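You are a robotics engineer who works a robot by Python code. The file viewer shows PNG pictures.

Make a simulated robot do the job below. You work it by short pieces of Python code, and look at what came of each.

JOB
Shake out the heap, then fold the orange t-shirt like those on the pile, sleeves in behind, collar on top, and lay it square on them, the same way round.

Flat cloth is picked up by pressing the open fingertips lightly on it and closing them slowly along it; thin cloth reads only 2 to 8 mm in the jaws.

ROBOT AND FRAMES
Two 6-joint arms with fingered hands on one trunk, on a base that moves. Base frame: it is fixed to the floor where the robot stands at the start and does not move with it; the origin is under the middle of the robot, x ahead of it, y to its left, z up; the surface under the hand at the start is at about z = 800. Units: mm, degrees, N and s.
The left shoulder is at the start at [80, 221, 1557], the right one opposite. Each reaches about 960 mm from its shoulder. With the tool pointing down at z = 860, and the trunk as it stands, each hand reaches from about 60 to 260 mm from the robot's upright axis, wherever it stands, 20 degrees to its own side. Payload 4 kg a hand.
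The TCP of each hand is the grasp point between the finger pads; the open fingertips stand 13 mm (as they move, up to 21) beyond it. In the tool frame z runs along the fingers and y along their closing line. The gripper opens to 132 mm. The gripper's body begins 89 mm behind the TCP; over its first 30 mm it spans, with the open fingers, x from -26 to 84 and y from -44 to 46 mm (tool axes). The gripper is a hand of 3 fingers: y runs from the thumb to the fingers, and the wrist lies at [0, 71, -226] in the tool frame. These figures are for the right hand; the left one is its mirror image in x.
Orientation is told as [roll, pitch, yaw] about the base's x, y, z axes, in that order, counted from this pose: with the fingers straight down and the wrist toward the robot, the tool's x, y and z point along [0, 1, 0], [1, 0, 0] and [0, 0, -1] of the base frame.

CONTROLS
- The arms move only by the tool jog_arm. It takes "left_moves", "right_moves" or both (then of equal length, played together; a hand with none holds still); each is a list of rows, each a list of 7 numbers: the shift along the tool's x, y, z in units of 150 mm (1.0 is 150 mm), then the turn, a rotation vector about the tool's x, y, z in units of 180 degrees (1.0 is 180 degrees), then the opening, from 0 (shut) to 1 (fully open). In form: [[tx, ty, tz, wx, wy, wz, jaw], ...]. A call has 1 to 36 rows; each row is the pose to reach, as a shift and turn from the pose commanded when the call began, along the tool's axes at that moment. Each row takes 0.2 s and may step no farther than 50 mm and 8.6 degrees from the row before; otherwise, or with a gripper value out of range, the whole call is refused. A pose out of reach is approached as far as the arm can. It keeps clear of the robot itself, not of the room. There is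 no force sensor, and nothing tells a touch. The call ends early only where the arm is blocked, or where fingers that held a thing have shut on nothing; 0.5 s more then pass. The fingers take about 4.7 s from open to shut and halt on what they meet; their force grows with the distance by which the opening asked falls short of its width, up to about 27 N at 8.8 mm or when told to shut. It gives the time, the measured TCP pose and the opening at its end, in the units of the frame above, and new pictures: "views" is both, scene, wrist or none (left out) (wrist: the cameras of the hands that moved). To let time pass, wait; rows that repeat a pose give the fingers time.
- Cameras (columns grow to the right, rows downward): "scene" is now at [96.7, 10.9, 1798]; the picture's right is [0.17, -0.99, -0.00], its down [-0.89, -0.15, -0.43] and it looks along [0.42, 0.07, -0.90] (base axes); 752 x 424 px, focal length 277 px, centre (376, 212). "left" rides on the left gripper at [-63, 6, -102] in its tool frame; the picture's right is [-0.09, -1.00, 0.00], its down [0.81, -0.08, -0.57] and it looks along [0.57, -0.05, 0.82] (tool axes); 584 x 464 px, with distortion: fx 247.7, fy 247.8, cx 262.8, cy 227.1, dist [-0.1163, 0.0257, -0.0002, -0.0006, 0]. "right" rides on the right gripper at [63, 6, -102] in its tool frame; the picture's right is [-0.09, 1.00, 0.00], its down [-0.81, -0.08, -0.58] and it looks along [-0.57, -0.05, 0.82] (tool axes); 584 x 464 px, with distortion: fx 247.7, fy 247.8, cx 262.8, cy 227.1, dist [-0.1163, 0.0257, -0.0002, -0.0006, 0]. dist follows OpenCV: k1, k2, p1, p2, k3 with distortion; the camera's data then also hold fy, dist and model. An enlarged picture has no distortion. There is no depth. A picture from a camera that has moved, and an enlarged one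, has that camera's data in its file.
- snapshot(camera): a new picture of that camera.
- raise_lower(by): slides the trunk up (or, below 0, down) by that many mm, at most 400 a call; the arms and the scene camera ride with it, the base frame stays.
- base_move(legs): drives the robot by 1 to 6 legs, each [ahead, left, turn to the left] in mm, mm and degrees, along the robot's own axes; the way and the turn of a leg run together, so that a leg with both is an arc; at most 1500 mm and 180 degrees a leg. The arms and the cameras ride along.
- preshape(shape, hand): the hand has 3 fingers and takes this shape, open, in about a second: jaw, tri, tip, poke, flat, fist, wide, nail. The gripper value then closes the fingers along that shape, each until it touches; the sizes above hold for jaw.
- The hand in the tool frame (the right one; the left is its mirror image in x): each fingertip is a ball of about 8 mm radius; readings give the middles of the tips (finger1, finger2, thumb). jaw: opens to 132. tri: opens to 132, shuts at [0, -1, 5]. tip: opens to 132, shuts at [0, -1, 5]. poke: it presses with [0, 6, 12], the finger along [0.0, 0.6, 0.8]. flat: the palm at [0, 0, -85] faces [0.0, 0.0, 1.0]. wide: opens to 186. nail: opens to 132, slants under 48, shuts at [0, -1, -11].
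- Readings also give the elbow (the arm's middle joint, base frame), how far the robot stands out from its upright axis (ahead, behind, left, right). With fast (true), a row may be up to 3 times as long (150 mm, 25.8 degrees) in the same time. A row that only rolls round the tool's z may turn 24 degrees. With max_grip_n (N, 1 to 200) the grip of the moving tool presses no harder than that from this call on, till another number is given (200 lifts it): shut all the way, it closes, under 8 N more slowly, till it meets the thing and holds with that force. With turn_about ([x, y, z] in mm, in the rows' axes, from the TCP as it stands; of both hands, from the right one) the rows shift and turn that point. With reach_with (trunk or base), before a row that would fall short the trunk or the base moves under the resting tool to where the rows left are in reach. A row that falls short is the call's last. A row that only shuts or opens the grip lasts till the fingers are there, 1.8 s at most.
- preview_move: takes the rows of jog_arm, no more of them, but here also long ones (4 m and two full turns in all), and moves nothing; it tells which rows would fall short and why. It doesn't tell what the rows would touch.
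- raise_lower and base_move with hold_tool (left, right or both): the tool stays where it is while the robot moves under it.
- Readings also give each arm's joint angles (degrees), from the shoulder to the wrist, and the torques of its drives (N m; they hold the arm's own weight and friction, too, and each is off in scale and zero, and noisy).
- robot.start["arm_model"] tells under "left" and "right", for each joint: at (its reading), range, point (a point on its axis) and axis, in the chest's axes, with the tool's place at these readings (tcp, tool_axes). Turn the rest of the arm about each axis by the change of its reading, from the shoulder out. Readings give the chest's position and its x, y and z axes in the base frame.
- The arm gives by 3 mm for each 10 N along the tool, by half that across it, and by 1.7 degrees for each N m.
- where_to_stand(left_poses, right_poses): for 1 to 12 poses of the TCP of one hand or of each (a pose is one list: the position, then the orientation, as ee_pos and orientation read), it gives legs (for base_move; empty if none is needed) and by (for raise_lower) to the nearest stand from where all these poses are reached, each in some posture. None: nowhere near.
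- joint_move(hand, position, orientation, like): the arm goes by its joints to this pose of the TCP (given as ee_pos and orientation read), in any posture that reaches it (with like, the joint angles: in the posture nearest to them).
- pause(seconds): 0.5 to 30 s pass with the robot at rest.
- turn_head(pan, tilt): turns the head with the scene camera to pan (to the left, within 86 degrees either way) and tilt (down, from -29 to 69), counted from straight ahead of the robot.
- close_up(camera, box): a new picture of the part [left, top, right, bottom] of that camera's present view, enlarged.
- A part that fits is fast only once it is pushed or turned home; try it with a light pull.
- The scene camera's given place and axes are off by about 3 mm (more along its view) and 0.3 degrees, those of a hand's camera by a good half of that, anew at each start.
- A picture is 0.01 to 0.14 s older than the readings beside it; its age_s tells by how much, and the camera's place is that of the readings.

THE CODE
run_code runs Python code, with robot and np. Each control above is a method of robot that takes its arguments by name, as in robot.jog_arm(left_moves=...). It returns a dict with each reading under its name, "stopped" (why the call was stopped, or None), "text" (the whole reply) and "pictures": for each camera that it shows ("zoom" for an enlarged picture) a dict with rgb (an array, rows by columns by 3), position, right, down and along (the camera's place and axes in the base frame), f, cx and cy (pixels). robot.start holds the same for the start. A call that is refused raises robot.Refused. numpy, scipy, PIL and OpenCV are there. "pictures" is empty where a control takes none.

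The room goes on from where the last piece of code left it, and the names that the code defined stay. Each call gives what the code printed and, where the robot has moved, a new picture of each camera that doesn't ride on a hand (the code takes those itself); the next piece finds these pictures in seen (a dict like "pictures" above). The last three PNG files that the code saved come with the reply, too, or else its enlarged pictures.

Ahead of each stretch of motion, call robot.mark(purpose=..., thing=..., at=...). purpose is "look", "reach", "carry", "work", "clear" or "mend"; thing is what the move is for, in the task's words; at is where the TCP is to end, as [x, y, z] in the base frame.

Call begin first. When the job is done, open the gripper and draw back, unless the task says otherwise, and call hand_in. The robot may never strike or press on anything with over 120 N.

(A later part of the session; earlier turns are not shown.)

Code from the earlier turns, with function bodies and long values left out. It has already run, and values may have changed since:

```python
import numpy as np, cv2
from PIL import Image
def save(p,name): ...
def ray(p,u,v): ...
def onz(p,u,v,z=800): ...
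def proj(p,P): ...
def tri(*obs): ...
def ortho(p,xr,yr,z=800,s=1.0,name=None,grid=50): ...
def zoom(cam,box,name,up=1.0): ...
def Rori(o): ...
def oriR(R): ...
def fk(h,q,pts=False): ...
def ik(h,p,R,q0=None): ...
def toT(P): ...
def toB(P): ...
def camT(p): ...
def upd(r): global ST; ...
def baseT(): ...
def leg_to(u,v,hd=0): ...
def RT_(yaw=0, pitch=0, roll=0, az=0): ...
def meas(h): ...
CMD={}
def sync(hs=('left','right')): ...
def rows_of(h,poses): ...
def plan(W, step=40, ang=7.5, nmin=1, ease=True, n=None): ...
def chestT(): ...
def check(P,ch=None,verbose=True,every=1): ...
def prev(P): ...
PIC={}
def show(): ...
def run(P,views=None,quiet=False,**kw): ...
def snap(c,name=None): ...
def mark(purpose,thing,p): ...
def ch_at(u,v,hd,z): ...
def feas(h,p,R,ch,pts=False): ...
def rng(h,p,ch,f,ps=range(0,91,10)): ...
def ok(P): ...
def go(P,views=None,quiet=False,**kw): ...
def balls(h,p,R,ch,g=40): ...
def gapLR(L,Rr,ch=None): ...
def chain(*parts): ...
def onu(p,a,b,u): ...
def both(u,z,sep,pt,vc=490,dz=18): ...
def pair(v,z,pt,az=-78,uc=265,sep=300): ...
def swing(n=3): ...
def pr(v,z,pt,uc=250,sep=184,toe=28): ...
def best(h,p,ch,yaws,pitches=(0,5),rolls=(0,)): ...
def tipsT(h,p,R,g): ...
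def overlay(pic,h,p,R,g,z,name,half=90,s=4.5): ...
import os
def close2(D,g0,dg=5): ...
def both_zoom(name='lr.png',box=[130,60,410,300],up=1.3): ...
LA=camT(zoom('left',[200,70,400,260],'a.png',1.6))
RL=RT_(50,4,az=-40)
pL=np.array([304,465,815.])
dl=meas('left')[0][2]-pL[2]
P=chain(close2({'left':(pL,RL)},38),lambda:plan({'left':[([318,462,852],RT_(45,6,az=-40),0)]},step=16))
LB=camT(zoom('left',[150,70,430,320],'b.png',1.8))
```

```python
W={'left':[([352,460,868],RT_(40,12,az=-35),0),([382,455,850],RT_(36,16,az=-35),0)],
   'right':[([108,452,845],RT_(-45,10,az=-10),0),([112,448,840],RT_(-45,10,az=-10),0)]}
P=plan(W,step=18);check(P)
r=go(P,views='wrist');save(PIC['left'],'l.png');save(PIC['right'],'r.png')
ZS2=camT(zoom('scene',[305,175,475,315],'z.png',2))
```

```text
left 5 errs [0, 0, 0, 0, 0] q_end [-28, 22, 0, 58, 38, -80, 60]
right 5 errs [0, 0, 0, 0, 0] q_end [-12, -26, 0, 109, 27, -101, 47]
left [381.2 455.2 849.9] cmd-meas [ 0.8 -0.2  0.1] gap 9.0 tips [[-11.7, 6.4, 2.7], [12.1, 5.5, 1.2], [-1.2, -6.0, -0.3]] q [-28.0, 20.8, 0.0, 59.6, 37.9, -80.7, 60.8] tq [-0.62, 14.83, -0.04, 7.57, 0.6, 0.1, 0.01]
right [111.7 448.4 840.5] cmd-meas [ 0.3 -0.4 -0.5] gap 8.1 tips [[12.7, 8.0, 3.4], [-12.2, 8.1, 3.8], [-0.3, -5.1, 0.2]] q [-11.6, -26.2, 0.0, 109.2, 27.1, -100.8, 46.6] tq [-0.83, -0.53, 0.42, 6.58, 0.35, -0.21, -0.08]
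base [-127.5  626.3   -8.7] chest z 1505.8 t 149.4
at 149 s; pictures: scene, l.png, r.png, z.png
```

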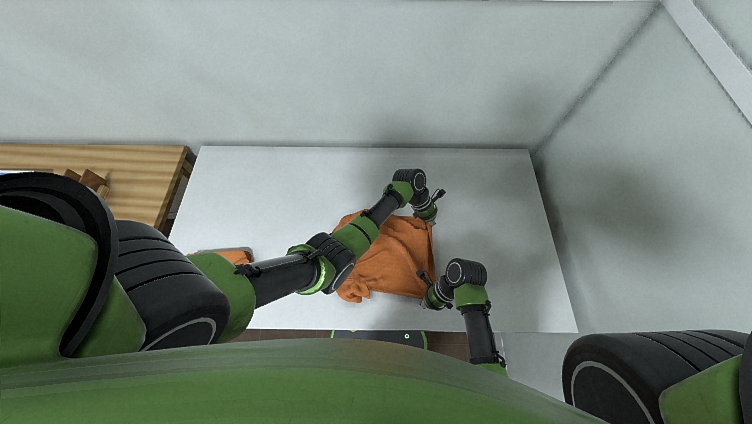

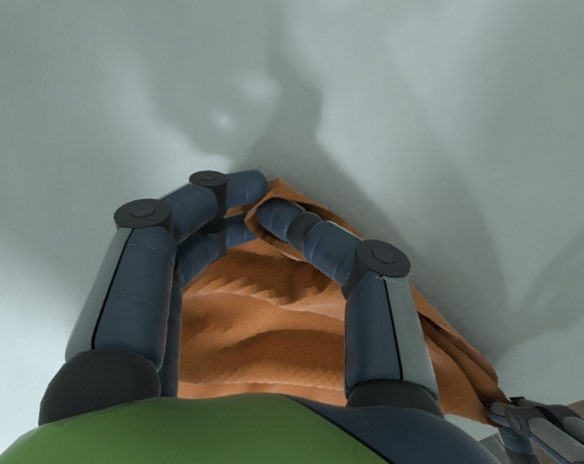

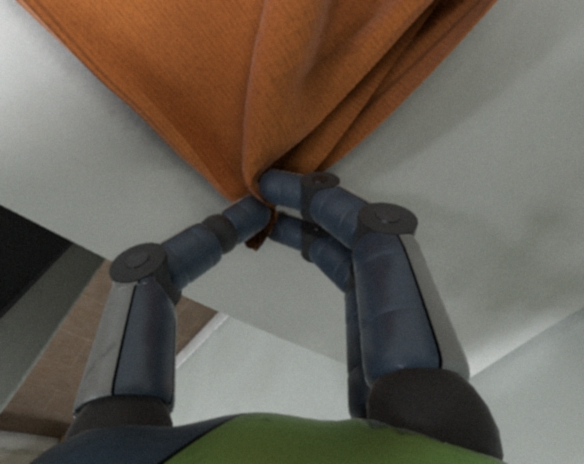

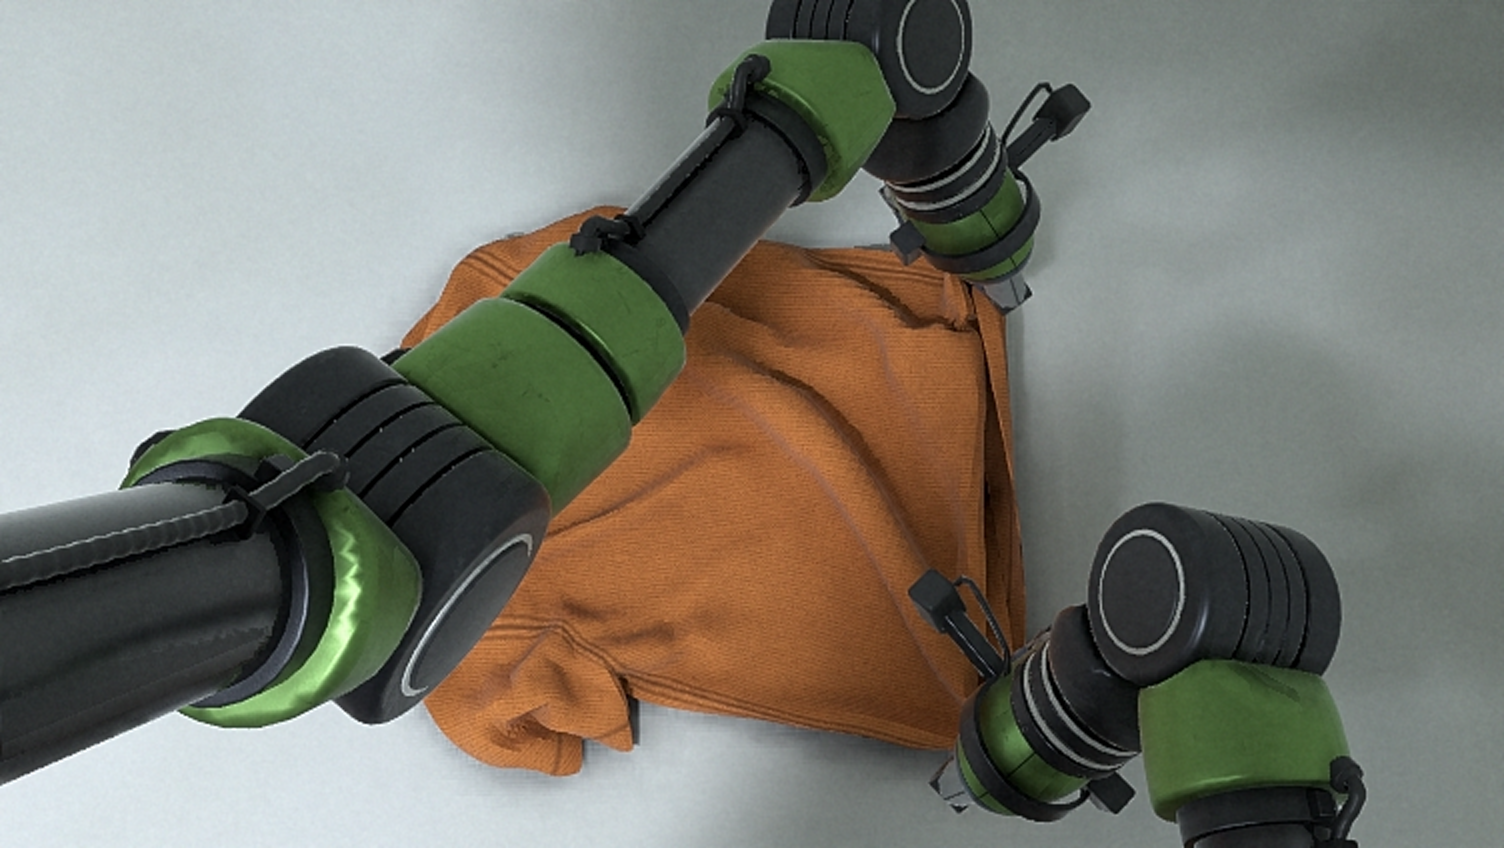

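```python
W={'left':[([390,475,905],RT_(36,20,az=-32),0),([392,520,975],RT_(36,28,az=-32),0),([392,470,885],RT_(36,20,az=-35),0),([392,440,826],RT_(36,20,az=-38),0)],
   'right':[([110,468,900],RT_(-45,18,az=-10),0),([110,513,972],RT_(-45,32,az=-10),0),([110,463,880],RT_(-45,16,az=-10),0),([110,433,823],RT_(-45,8,az=-10),0)]}
P=plan(W,step=36);check(P)
mark('work','orange t-shirt (smooth the lower half)',[250,436,824])
r=go(P,views='wrist');save(PIC['left'],'l.png');save(PIC['right'],'r.png')
ZS2=camT(zoom('scene',[305,175,475,315],'z.png',2))
```

```text
left 11 errs [0, 0, 0, 0, 0, 0, 0, 0, 0, 0, 0] q_end [-28, 24, 0, 49, 41, -72, 53]
right 11 errs [0, 0, 0, 0, 0, 0, 0, 0, 0, 0, 0] q_end [-7, -24, 0, 105, 26, -103, 42]
left [391.4 439.5 825.6] cmd-meas [0.6 0.5 0.4] gap 9.0 tips [[-11.7, 6.4, 2.7], [12.1, 5.5, 1.2], [-1.2, -6.0, -0.3]] q [-28.3, 23.3, 0.0, 50.6, 40.4, -72.7, 53.8] tq [0.13, 16.1, -1.22, 7.9, 0.57, 0.03, -0.14]
right [109.9 433.3 823.3] cmd-meas [ 0.1 -0.3 -0.3] gap 7.8 tips [[12.7, 8.0, 3.4], [-12.2, 8.1, 3.8], [-0.3, -5.1, 0.2]] q [-7.3, -24.7, 0.0, 105.2, 25.8, -102.2, 42.7] tq [-0.62, -0.85, 0.06, 6.32, 0.27, -0.35, 0.0]
base [-127.5  626.3   -8.7] chest z 1505.8 t 152.7
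at 153 s; pictures: scene, l.png, r.png, z.png
```

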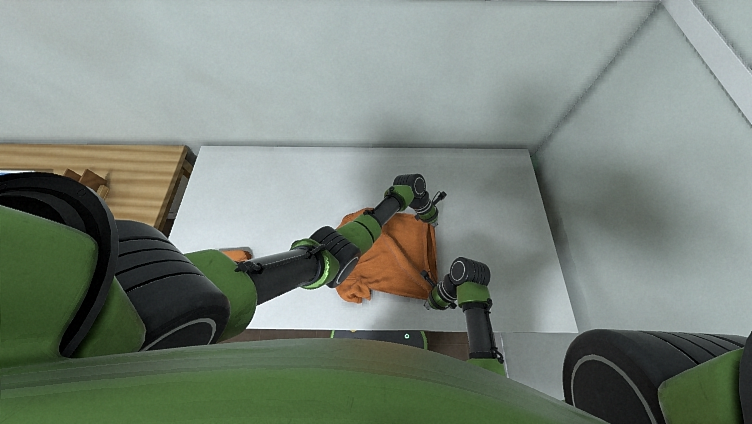

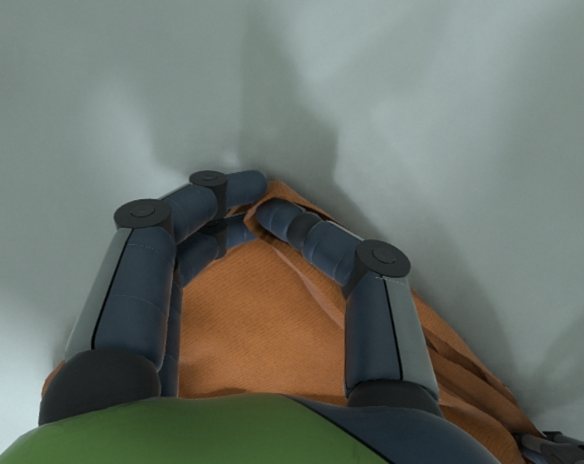

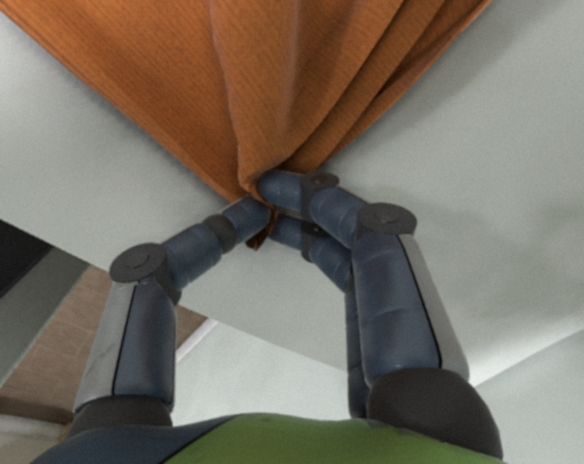

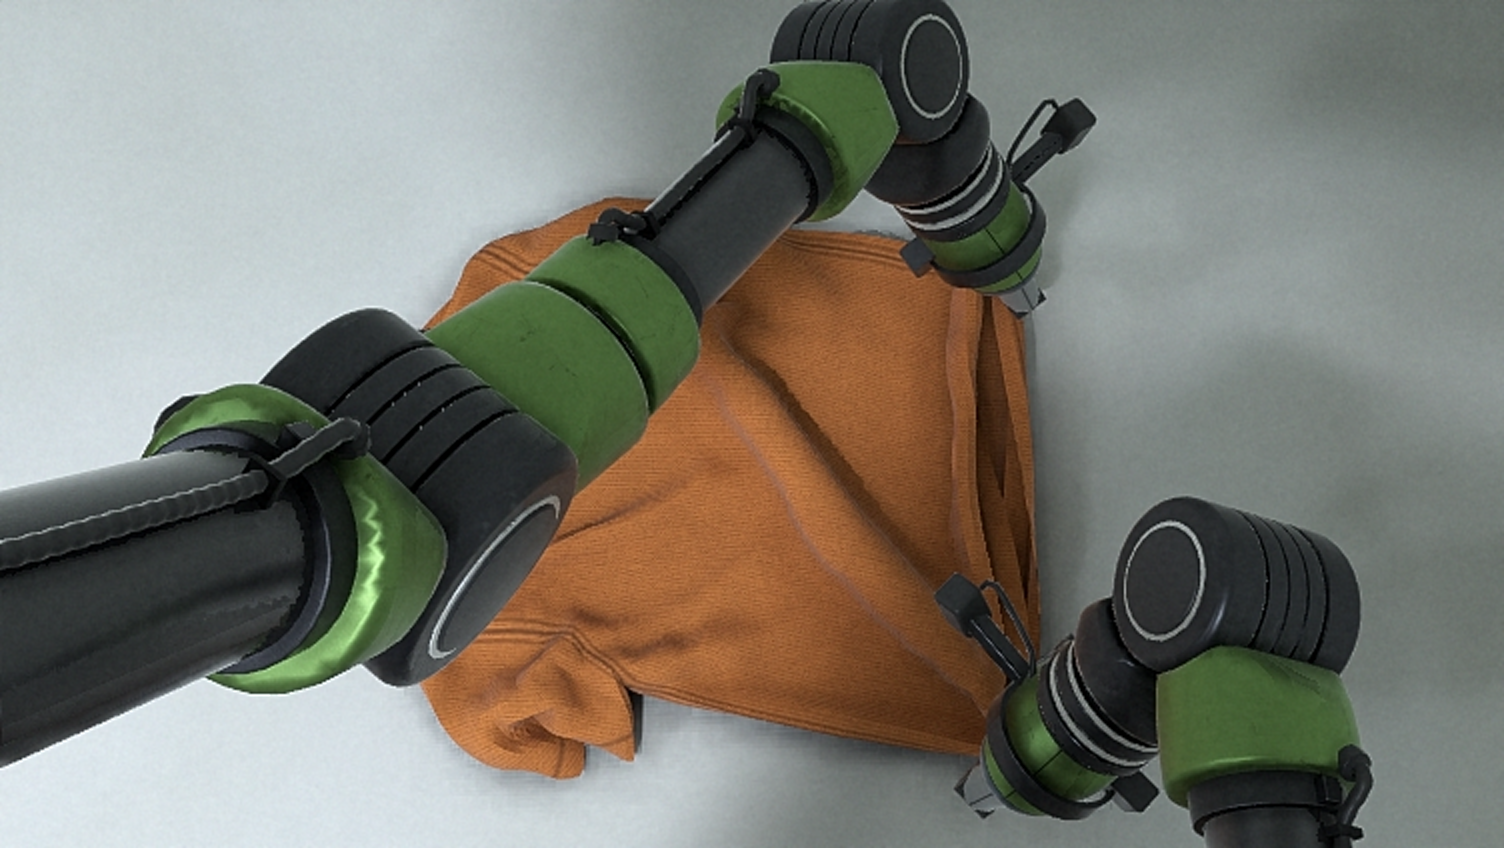

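```python
pl,Rl,_=CMD['left'];pq,Rr,_=CMD['right']
mark('clear','orange t-shirt (hem corners)',[250,436,880])
P=chain({'left':[(pl+[-2,0,-4],Rl,12),(pl+[-3,0,-5],Rl,24),(pl+[-2,0,2],Rl,34)],'right':[(pq+[2,0,-3],Rr,12),(pq+[3,0,-4],Rr,24),(pq+[2,0,3],Rr,34)]},
  lambda:plan({'left':[([400,460,872],RT_(34,20,az=-35),44),([450,640,892],RT_(15,20,az=-20),44),([455,800,885],RT_(5,22,az=-5),44)],'right':[([100,440,868],RT_(-45,12,az=-10),44),([60,520,885],RT_(-38,12,az=0),44),([45,590,880],RT_(-30,10,az=0),44)]},step=40))
res=check(P);print([l[1][5] for l in res['left']],[l[1][5] for l in res['right']])
mark('reach','orange t-shirt (sleeves)',[260,740,815])
r=go(P,views='wrist');save(PIC['left'],'l.png')
ZS2=camT(zoom('scene',[305,185,465,320],None))
ortho(ZS2,(40,490),(380,870),z=804,s=2.4,name='o.png',grid=50)
```

```text
left 14 errs [0, 0, 0, 0, 0, 0, 0, 0, 0, 0, 0, 0, 0, 0] q_end [7, 11, 0, 81, 6, -110, 7]
right 14 errs [0, 0, 0, 0, 0, 0, 0, 0, 0, 0, 0, 0, 0, 0] q_end [-55, -25, 0, 115, 32, -93, 76]
[-72, -72, -73, -77, -83, -89, -94, -100, -104, -107, -109, -110, -110, -110] [-102, -102, -103, -104, -103, -102, -100, -98, -95, -94, -93, -93, -93, -93]
left [454.7 800.8 885.3] cmd-meas [ 0.3 -0.8 -0.3] gap 42.6 tips [[-11.9, 29.5, 5.4], [12.1, 29.8, 6.4], [-0.2, -30.8, 3.8]] q [6.5, 10.6, 0.0, 81.9, 5.7, -110.1, 6.8] tq [-1.15, 11.36, -1.15, 6.79, 0.11, -0.28, 0.12]
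right [ 44.3 591.  880.3] cmd-meas [ 0.7 -1.  -0.3] gap 42.0 tips [[12.0, 30.1, 6.2], [-12.0, 29.9, 6.6], [0.9, -30.8, 4.0]] q [-56.6, -25.0, 0.0, 115.3, 31.4, -92.7, 76.8] tq [0.15, 0.0, 0.03, 7.1, 0.5, -0.05, -0.09]
base [-127.5  626.3   -8.7] chest z 1505.8 t 156.2
at 156 s; pictures: scene, l.png, o.png
```

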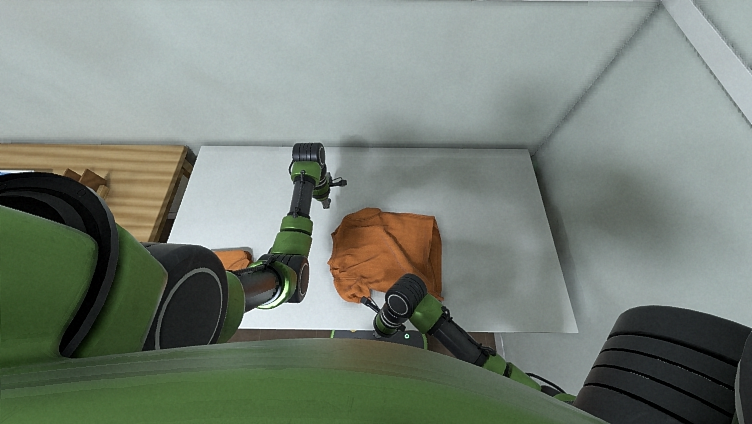

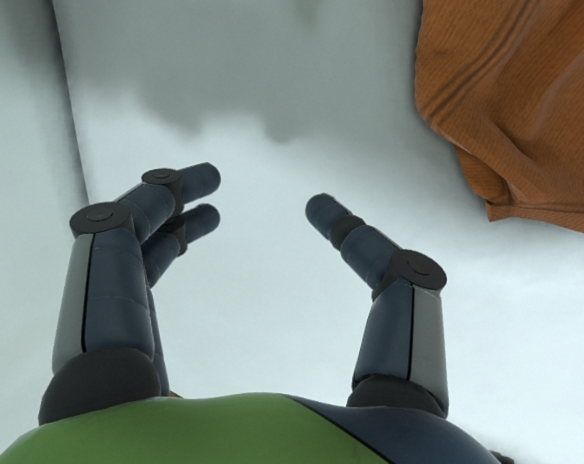

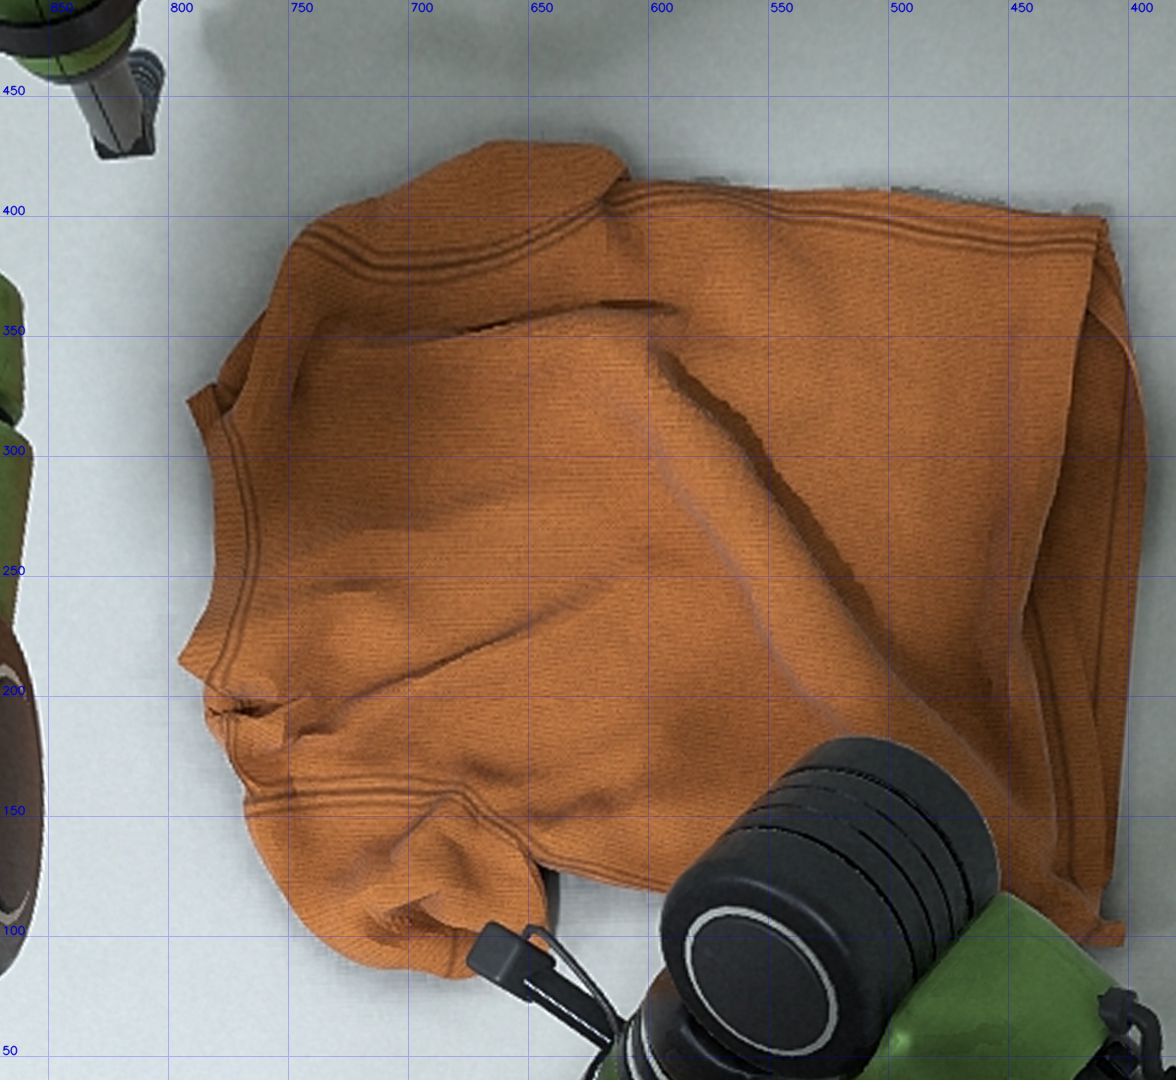

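```python
ch=chestT()
RL=RT_(10,3,az=-80);RR=RT_(-25,6,az=65)
for L,R_ in ((([416,660,815],RL,42),([97,712,815],RR,42)),(([416,660,860],RT_(10,8,az=-10),42),([97,712,860],RT_(-25,10,az=40),42)),
             (([470,670,905],RT_(10,22,az=0),0),([95,730,850],RT_(-40,10,az=40),0)),(([385,670,825],RT_(10,6,az=0),0),([25,735,825],RT_(-45,8,az=45),0))):
    print(feas('left',L[0],L[1],ch)[0].round(),feas('right',R_[0],R_[1],ch)[0].round(),gapLR(L,R_))
W={'left':[([418,662,858],RT_(10,8,az=-20),42)],'right':[([96,710,858],RT_(-25,10,az=45),42)]}
P=plan(W,step=32);print(ok(P),[gapLR(a,b)[0] for a,b in zip(P['left'],P['right'])])
```

```text
[  -8.   29.    0.   39.   19. -104.   24.] [-57.  -2.   0.  83.  40. -89.  68.] (56, 'elbow', 'wrist', 0, 0)
[  -9.   19.    0.   65.   18. -112.   30.] [-59.  -6.   0.  95.  37. -91.  72.] (7, 'elbow', 'wrist', 0, 0)
[  -9.   17.    0.   76.   12. -108.   29.] [-61.  -7.   0.  94.  39. -79.  84.] (13, 'elbow', 'wrist', 0, 0)
[ -10.   17.    0.   62.   17. -109.   29.] [-72. -11.   0.  93.  39. -67.  94.] (37, 'elbow', 'wrist', 0, 0)
True [123, 99, 72, 45, 24, 14]
at 156 s; pictures: scene
```

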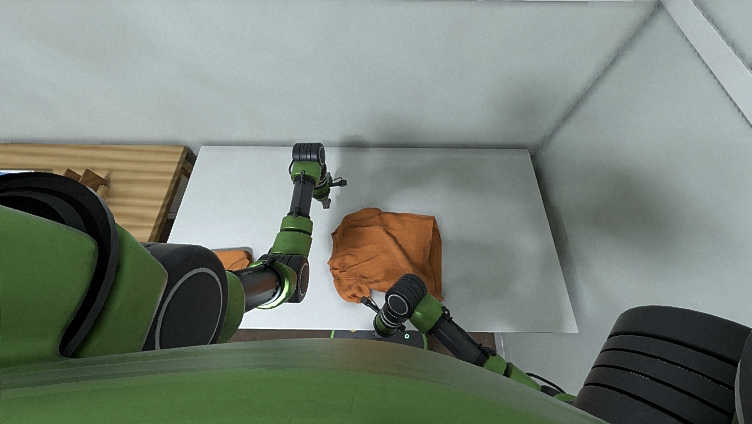

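```python
for yl,yr,a in ((35,-40,10),(35,-40,16),(25,-35,16)):
    out=[]
    for L,R_ in ((([416,660,815],RT_(yl,3,az=yl-90),42),([97,712,815],RT_(yr,a-4,az=yr+90),42)),(([416,660,858],RT_(yl,8,az=-20),42),([97,712,858],RT_(yr,a,az=yr+90),42)),
             (([470,670,905],RT_(yl,18,az=-20),0),([95,730,845],RT_(yr-10,a,az=70),0)),(([385,670,825],RT_(yl,6,az=-20),0),([25,735,825],RT_(yr-10,a,az=70),0))):
        out.append(gapLR(L,R_))
    print(yl,yr,a,out)
```

```text
35 -40 10 [(56, 'elbow', 'wrist', 0, 0), (36, 'elbow', 'wrist', 0, 0), (49, 'elbow', 'wrist', 0, 0), (55, 'elbow', 'wrist', 0, 0)]
35 -40 16 [(74, 'elbow', 'wrist', 0, 0), (54, 'elbow', 'wrist', 0, 0), (72, 'elbow', 'wrist', 0, 0), (78, 'elbow', 'wrist', 0, 0)]
25 -35 16 [(75, 'elbow', 'wrist', 0, 0), (50, 'elbow', 'wrist', 0, 0), (66, 'elbow', 'wrist', 0, 0), (73, 'elbow', 'wrist', 0, 0)]
at 156 s; pictures: none, as the robot has not moved
```

```python
RL=RT_(25,3,az=-65);RR=RT_(-38,10,az=52)
W={'left':[([418,662,858],RT_(25,8,az=-20),42)],'right':[([96,710,858],RT_(-38,15,az=52),42)]}
P=plan(W,step=32);print([gapLR(a,b)[0] for a,b in zip(P['left'],P['right'])])
r=go(P,views='wrist')
def ov2(L,R_,zl,zr):
    a=overlay(PIC['left'],'left',*L,zl,'a.png');b=overlay(PIC['right'],'right',*R_,zr,'b.png')
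    Image.fromarray(np.hstack([a,b])).save('ab.png');os.remove('a.png');os.remove('b.png')
ov2(([416,660,815],RL,42),([97,712,815],RR,42),810,810);LA,RA=both_zoom(box=[100,20,440,300])
```

```text
[126, 110, 91, 72, 58, 51]
left [418.1 662.8 858.2] cmd-meas [-0.1 -0.8 -0.2] gap 40.8 tips [[-11.7, 29.5, 5.2], [12.0, 29.6, 6.3], [0.1, -30.2, 3.9]] q [-6.6, 16.9, 0.0, 67.9, 26.4, -107.6, 41.1] tq [-0.04, 13.47, -0.98, 7.08, 0.49, -0.38, -0.04]
right [ 95.5 711.1 858.1] cmd-meas [ 0.5 -1.1 -0.1] gap 41.7 tips [[12.0, 30.1, 6.2], [-12.2, 28.8, 5.6], [0.9, -30.8, 4.0]] q [-57.9, -12.0, 0.0, 99.1, 41.6, -78.2, 76.1] tq [0.15, 4.25, 0.2, 7.26, 0.57, 0.08, -0.19]
base [-127.5  626.3   -8.7] chest z 1505.8 t 158.1
at 158 s; pictures: scene, ab.png, lr.png
```

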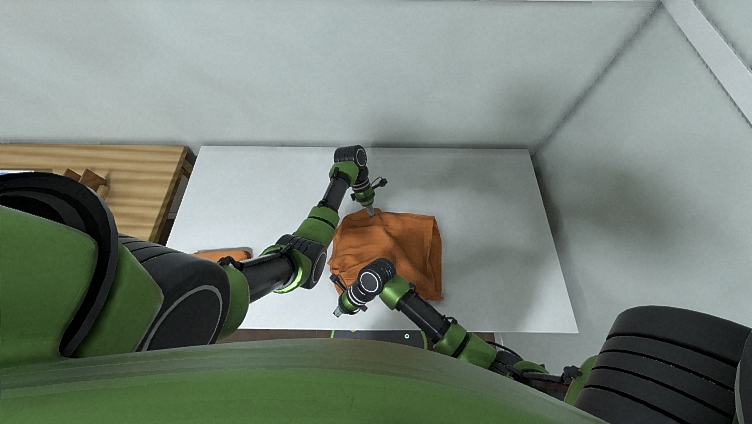

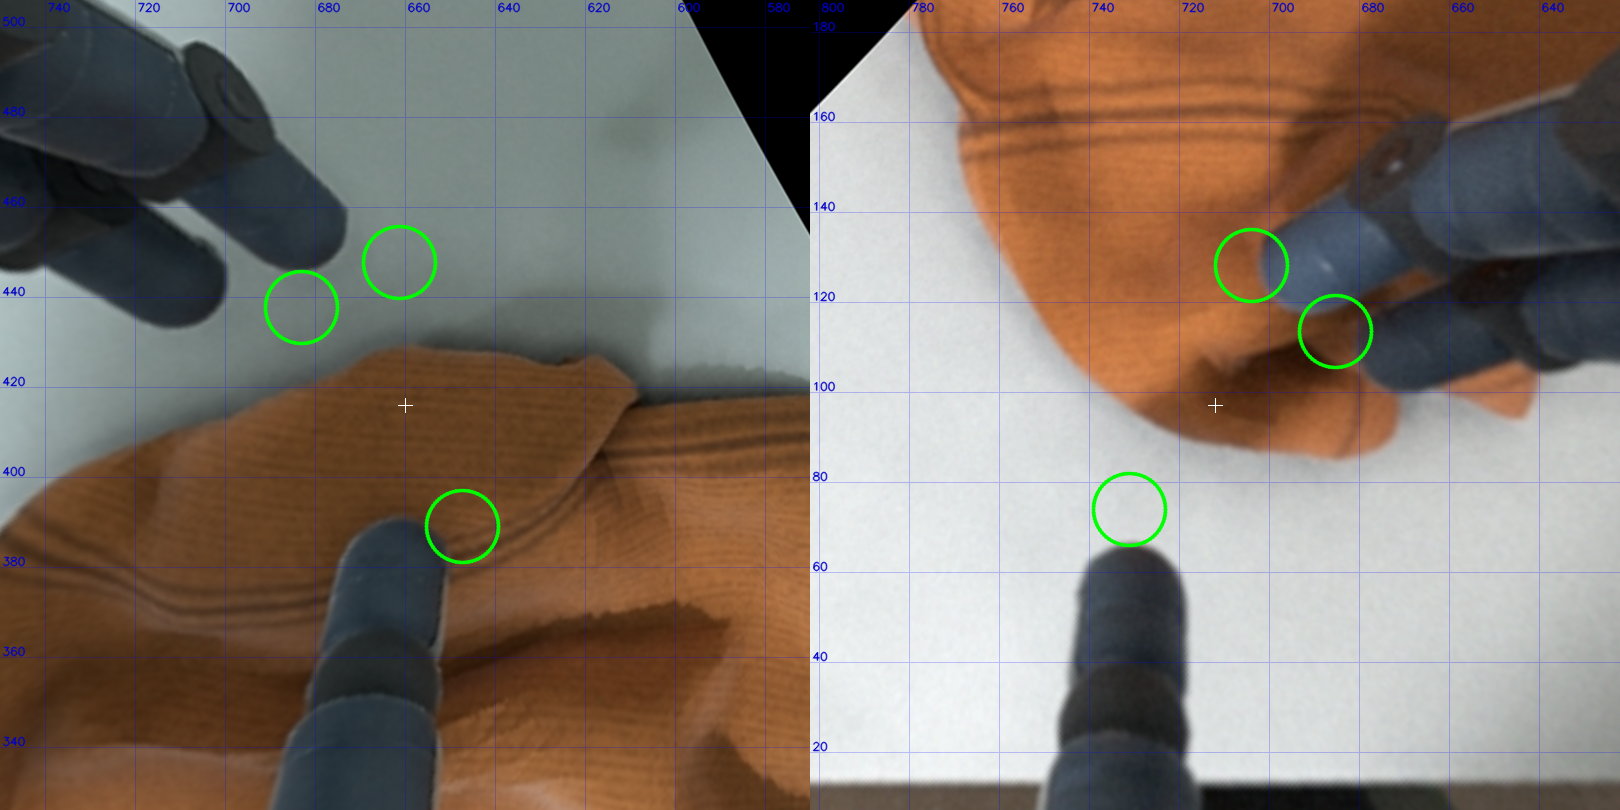

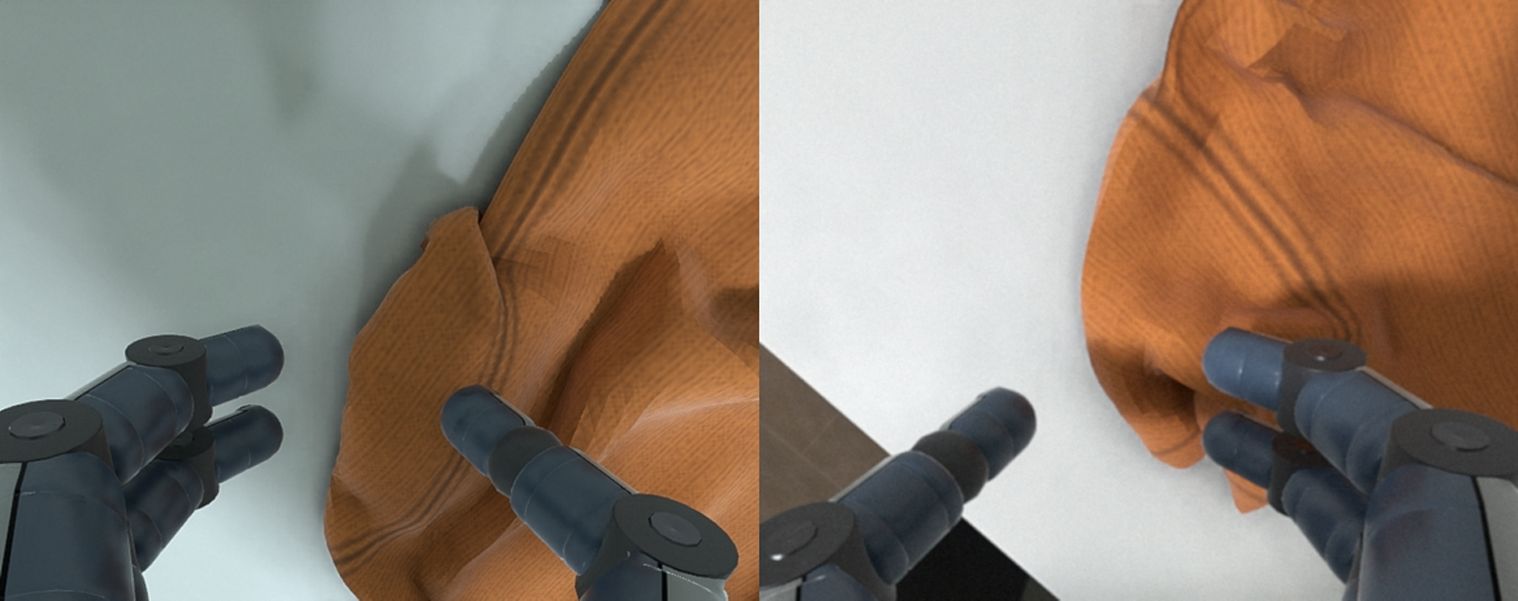

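```python
def pinch(D,g0,want=2.5,step=18,dg=5):
    # D: hand -> (p,R); touch down, set the pressure from the arm's give, close
    D={h:(np.array(p,float),R) for h,(p,R) in D.items()}
    go(plan({h:[(p,R,g0)] for h,(p,R) in D.items()},step=step),quiet=True)
    for h,(p,R) in D.items():
        d=meas(h)[0][2]-p[2];print(h,'touch z',meas(h)[0][2].round(1),'give',round(d,1));p[2]+=np.clip(d-want,-3,6)
    return go(close2(D,g0,dg),views='wrist')
pinch({'left':([414,668,816],RL),'right':([103,723,814],RR)},40);both_zoom(box=[100,20,440,300])
```

```text
left touch z 817.8 give 1.8
right touch z 817.0 give 3.0
left [414.1 668.4 815.9] cmd-meas [-0.1 -0.4 -0.6] gap 7.8 tips [[-11.8, 6.6, 3.5], [12.0, 8.0, 2.8], [-0.4, -5.7, 1.1]] q [-5.4, 23.6, 0.0, 49.6, 26.7, -103.2, 37.0] tq [-0.79, 13.48, -0.71, 6.33, 0.27, -0.27, -0.04]
right [102.4 723.8 814.8] cmd-meas [ 0.6 -0.8 -0.3] gap 8.4 tips [[11.9, 8.0, 2.9], [-10.8, 6.1, 1.8], [0.0, -5.1, 0.0]] q [-58.6, -5.8, 0.0, 86.7, 41.7, -76.7, 75.6] tq [-0.25, 4.18, -0.17, 5.48, 0.44, -0.08, -0.05]
base [-127.5  626.3   -8.7] chest z 1505.9 t 164.0
at 164 s; pictures: scene, lr.png
```

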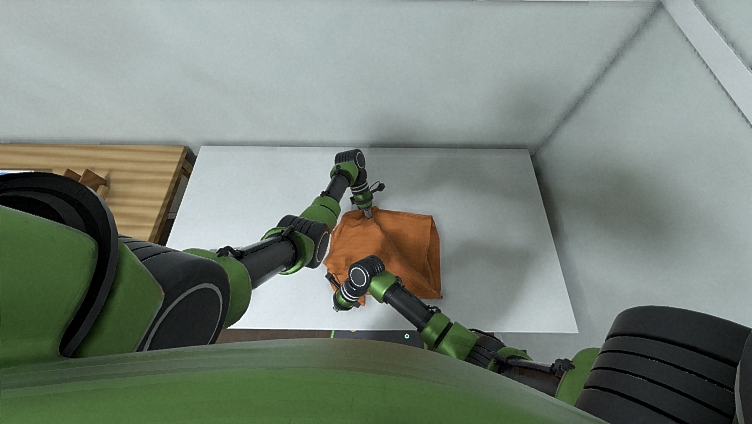

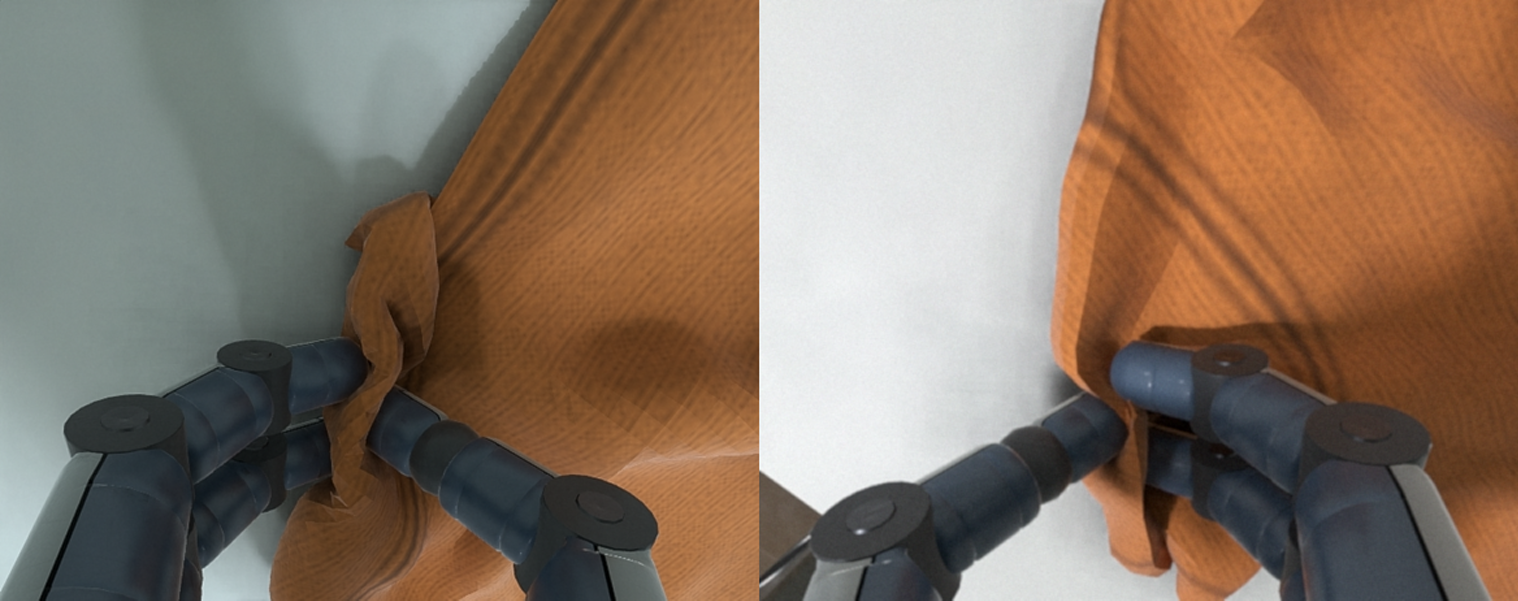

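```python
W={'left':[([425,672,862],RT_(25,10,az=-25),0),([448,680,912],RT_(25,20,az=-20),0)],
   'right':[([103,728,830],RT_(-42,14,az=58),0),([118,736,836],RT_(-45,16,az=62),0)]}
P=plan(W,step=24);print([gapLR(a,b)[0] for a,b in zip(P['left'],P['right'])],[round(np.linalg.norm(a[0]-b[0])) for a,b in zip(P['left'],P['right'])])
mark('work','orange t-shirt (untuck the far sleeve)',[448,680,912])
r=go(P,views='wrist');both_zoom(box=[100,20,480,360])
ZS2=camT(zoom('scene',[305,175,475,315],'z.png',2))
```

```text
[57, 56, 59, 63, 66] [318, 325, 334, 340, 343]
left [447.5 680.3 911.8] cmd-meas [ 0.5 -0.3  0.2] gap 7.2 tips [[-11.8, 6.6, 3.5], [12.0, 8.0, 2.8], [-0.4, -5.7, 1.1]] q [-3.2, 12.2, 0.0, 83.3, 26.5, -108.2, 37.6] tq [-1.25, 12.53, -0.79, 7.69, 0.42, 0.11, -0.01]
right [117.7 736.6 836.2] cmd-meas [ 0.3 -0.6 -0.2] gap 8.4 tips [[11.9, 8.0, 2.9], [-10.8, 6.1, 1.8], [0.0, -5.1, 0.0]] q [-56.0, -7.6, 0.0, 90.3, 46.7, -71.9, 75.7] tq [-0.94, 5.68, 0.17, 7.18, 0.7, -0.15, -0.02]
base [-127.5  626.3   -8.7] chest z 1505.8 t 166.4
at 167 s; pictures: scene, lr.png, z.png
```

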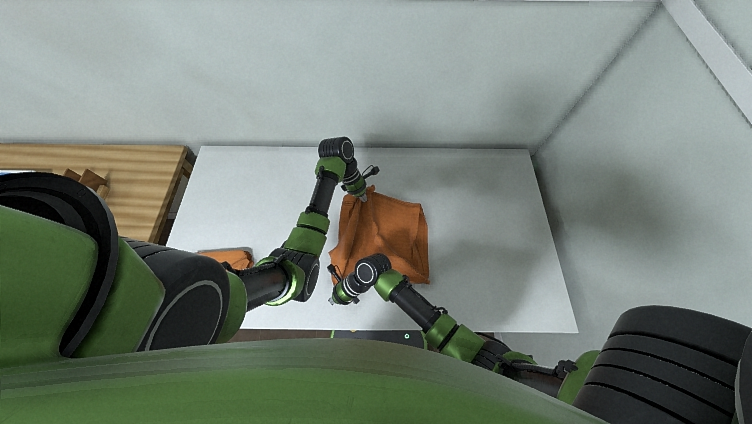

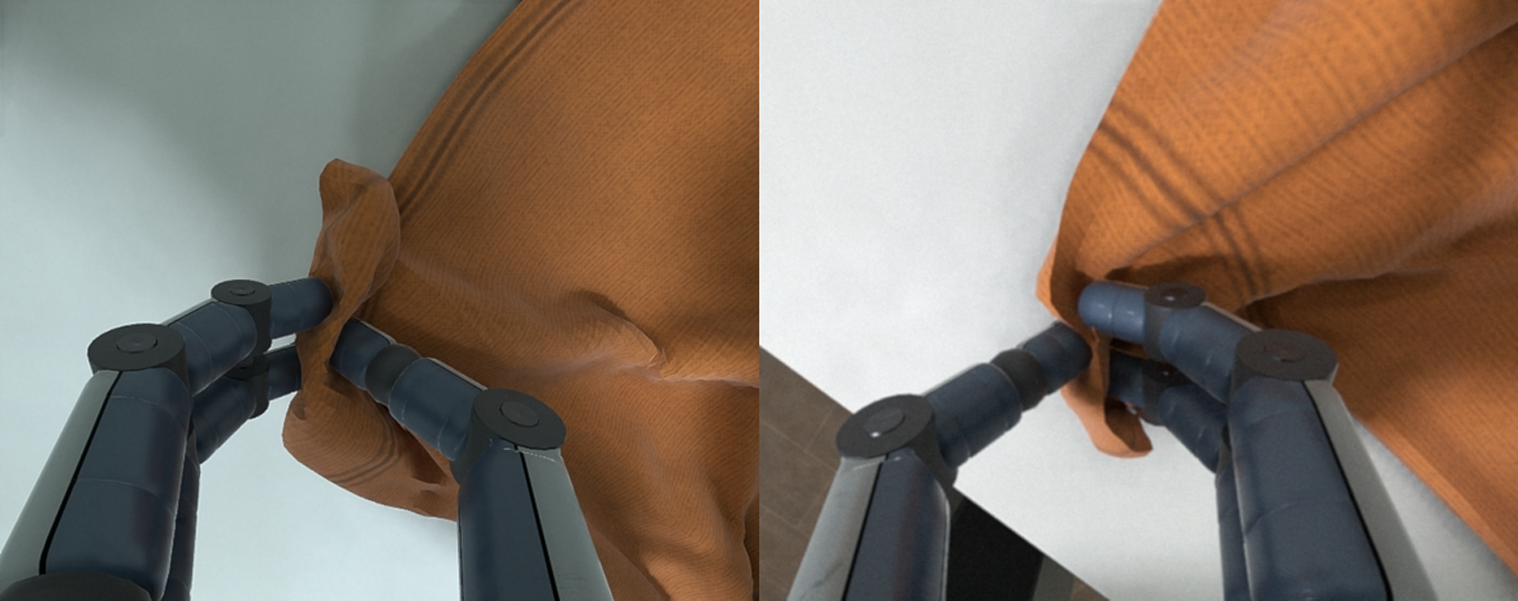

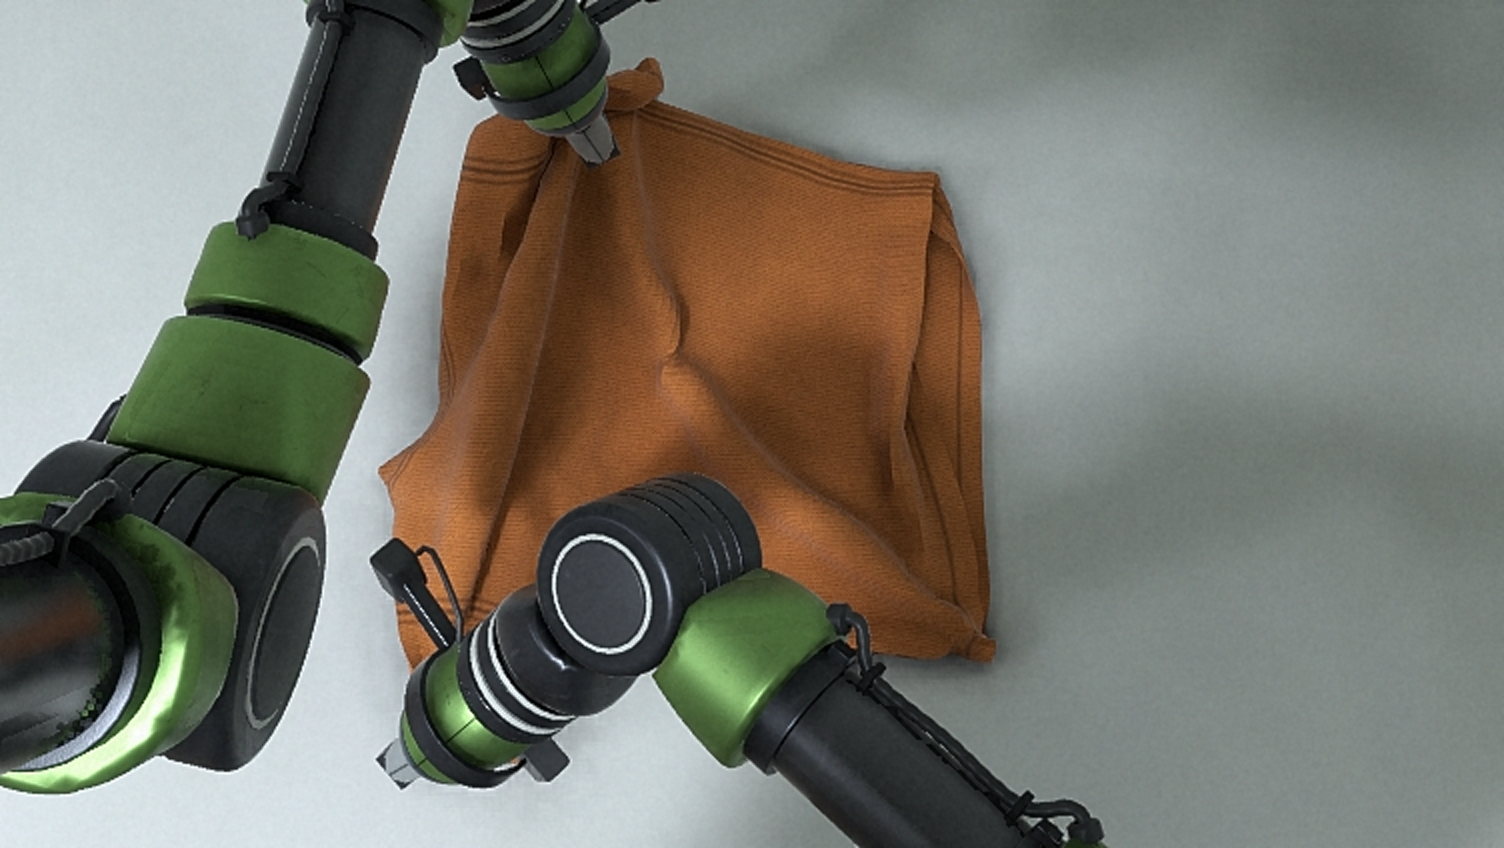

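```python
ZL3=camT(zoom('left',[190,70,390,330],'zl.png',2.0))
ZS3=camT(zoom('scene',[335,170,395,215],'z.png',1.6))
```

```text
at 167 s; pictures: zl.png, z.png
```

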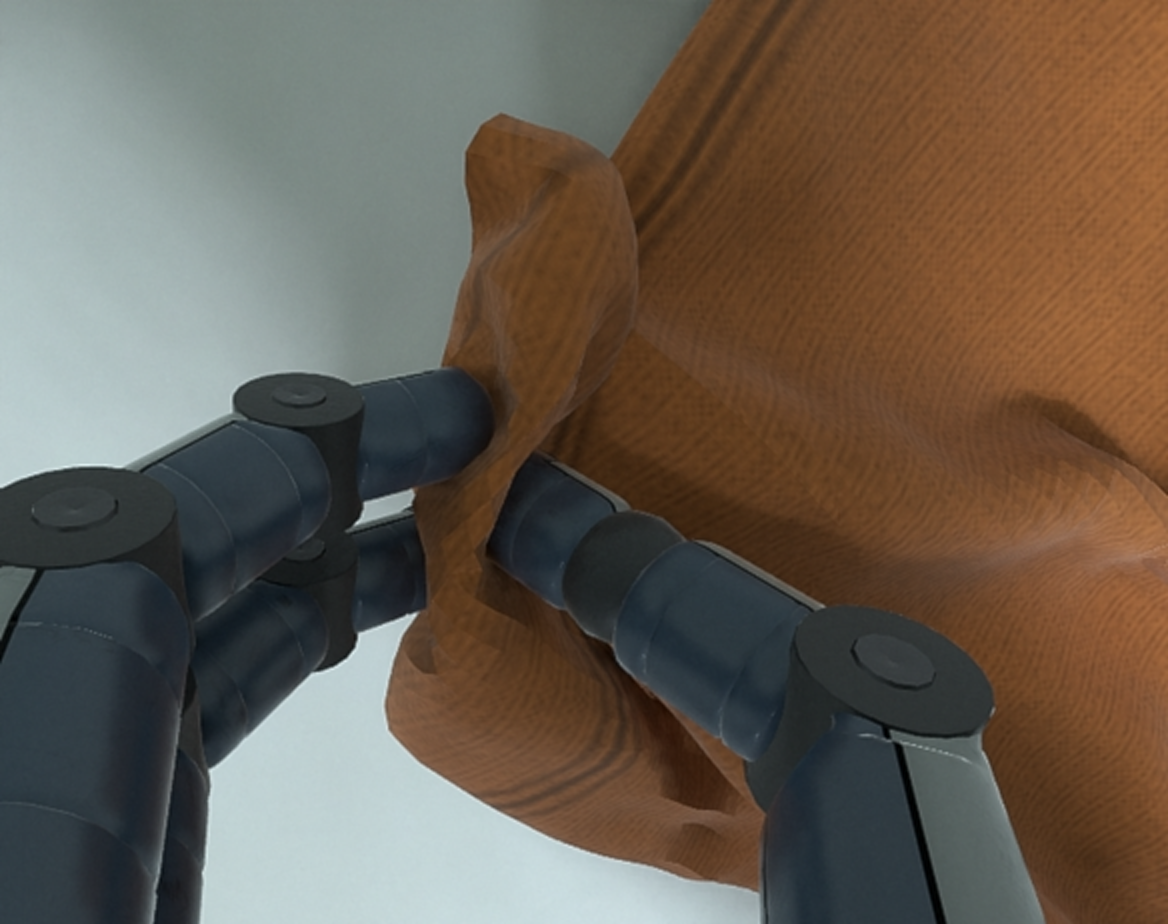

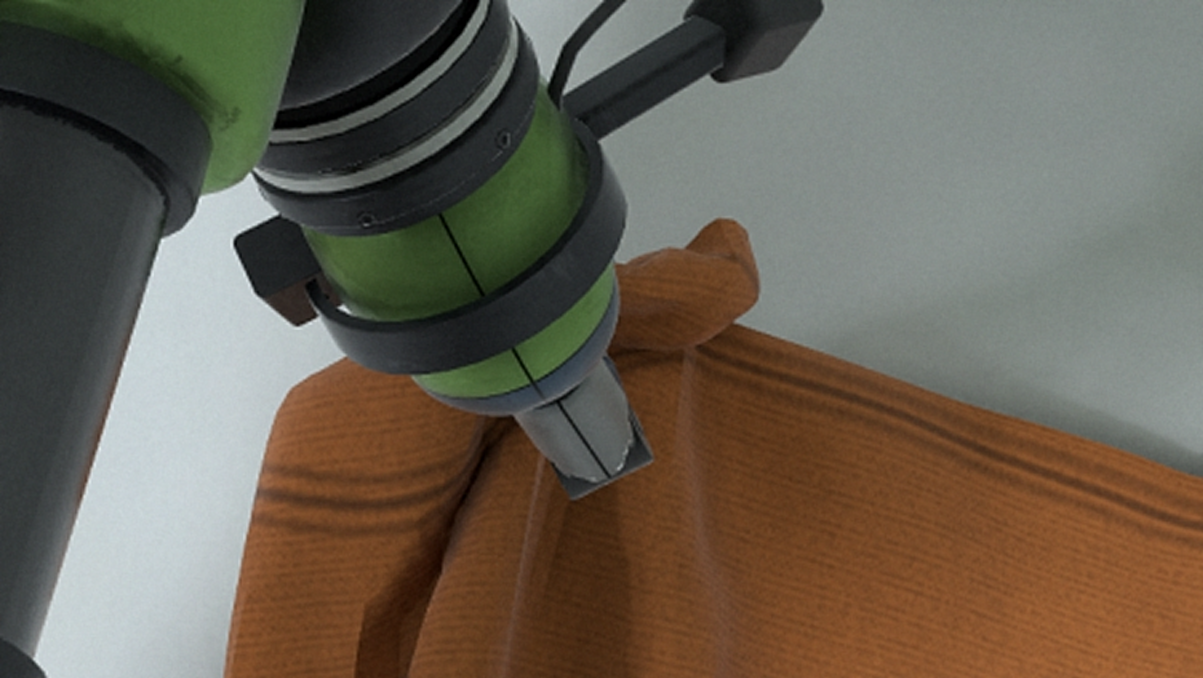

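```python
W={'left':[([462,684,880],RT_(22,30,az=-5),0),([436,674,848],RT_(22,26,az=-5),0),([392,660,826],RT_(22,16,az=-10),0)],
   'right':[([120,740,834],RT_(-45,16,az=62),0),([92,732,830],RT_(-45,15,az=66),0),([48,718,824],RT_(-45,14,az=70),0)]}
P=plan(W,step=22);print([gapLR(a,b)[0] for a,b in zip(P['left'],P['right'])],[round(np.linalg.norm(a[0]-b[0])) for a,b in zip(P['left'],P['right'])])
mark('work','orange t-shirt (lay the sleeves out)',[392,660,826])
r=go(P,views='wrist');both_zoom(box=[100,20,480,360])
ZS2=camT(zoom('scene',[305,185,475,325],'z.png',2))
```

```text
[64, 65, 61, 64, 67, 69, 72] [347, 350, 349, 349, 349, 349, 349]
left [391.4 659.8 826.2] cmd-meas [ 0.6  0.2 -0.2] gap 7.2 tips [[-11.8, 6.6, 3.5], [12.0, 8.0, 2.8], [-0.1, -5.3, 0.5]] q [-9.6, 8.5, 0.0, 74.4, 22.4, -98.3, 37.3] tq [-1.04, 10.34, -1.16, 7.14, 0.46, 0.06, 0.05]
right [ 47.6 718.3 824.9] cmd-meas [ 0.4 -0.3 -0.9] gap 8.4 tips [[11.9, 8.0, 2.9], [-10.8, 6.1, 1.8], [0.0, -5.1, 0.0]] q [-63.0, -14.5, 0.0, 94.5, 47.9, -67.0, 80.0] tq [-0.53, 3.01, 0.19, 6.46, 0.88, -0.18, -0.08]
base [-127.5  626.3   -8.7] chest z 1505.8 t 168.6
at 169 s; pictures: scene, lr.png, z.png
```

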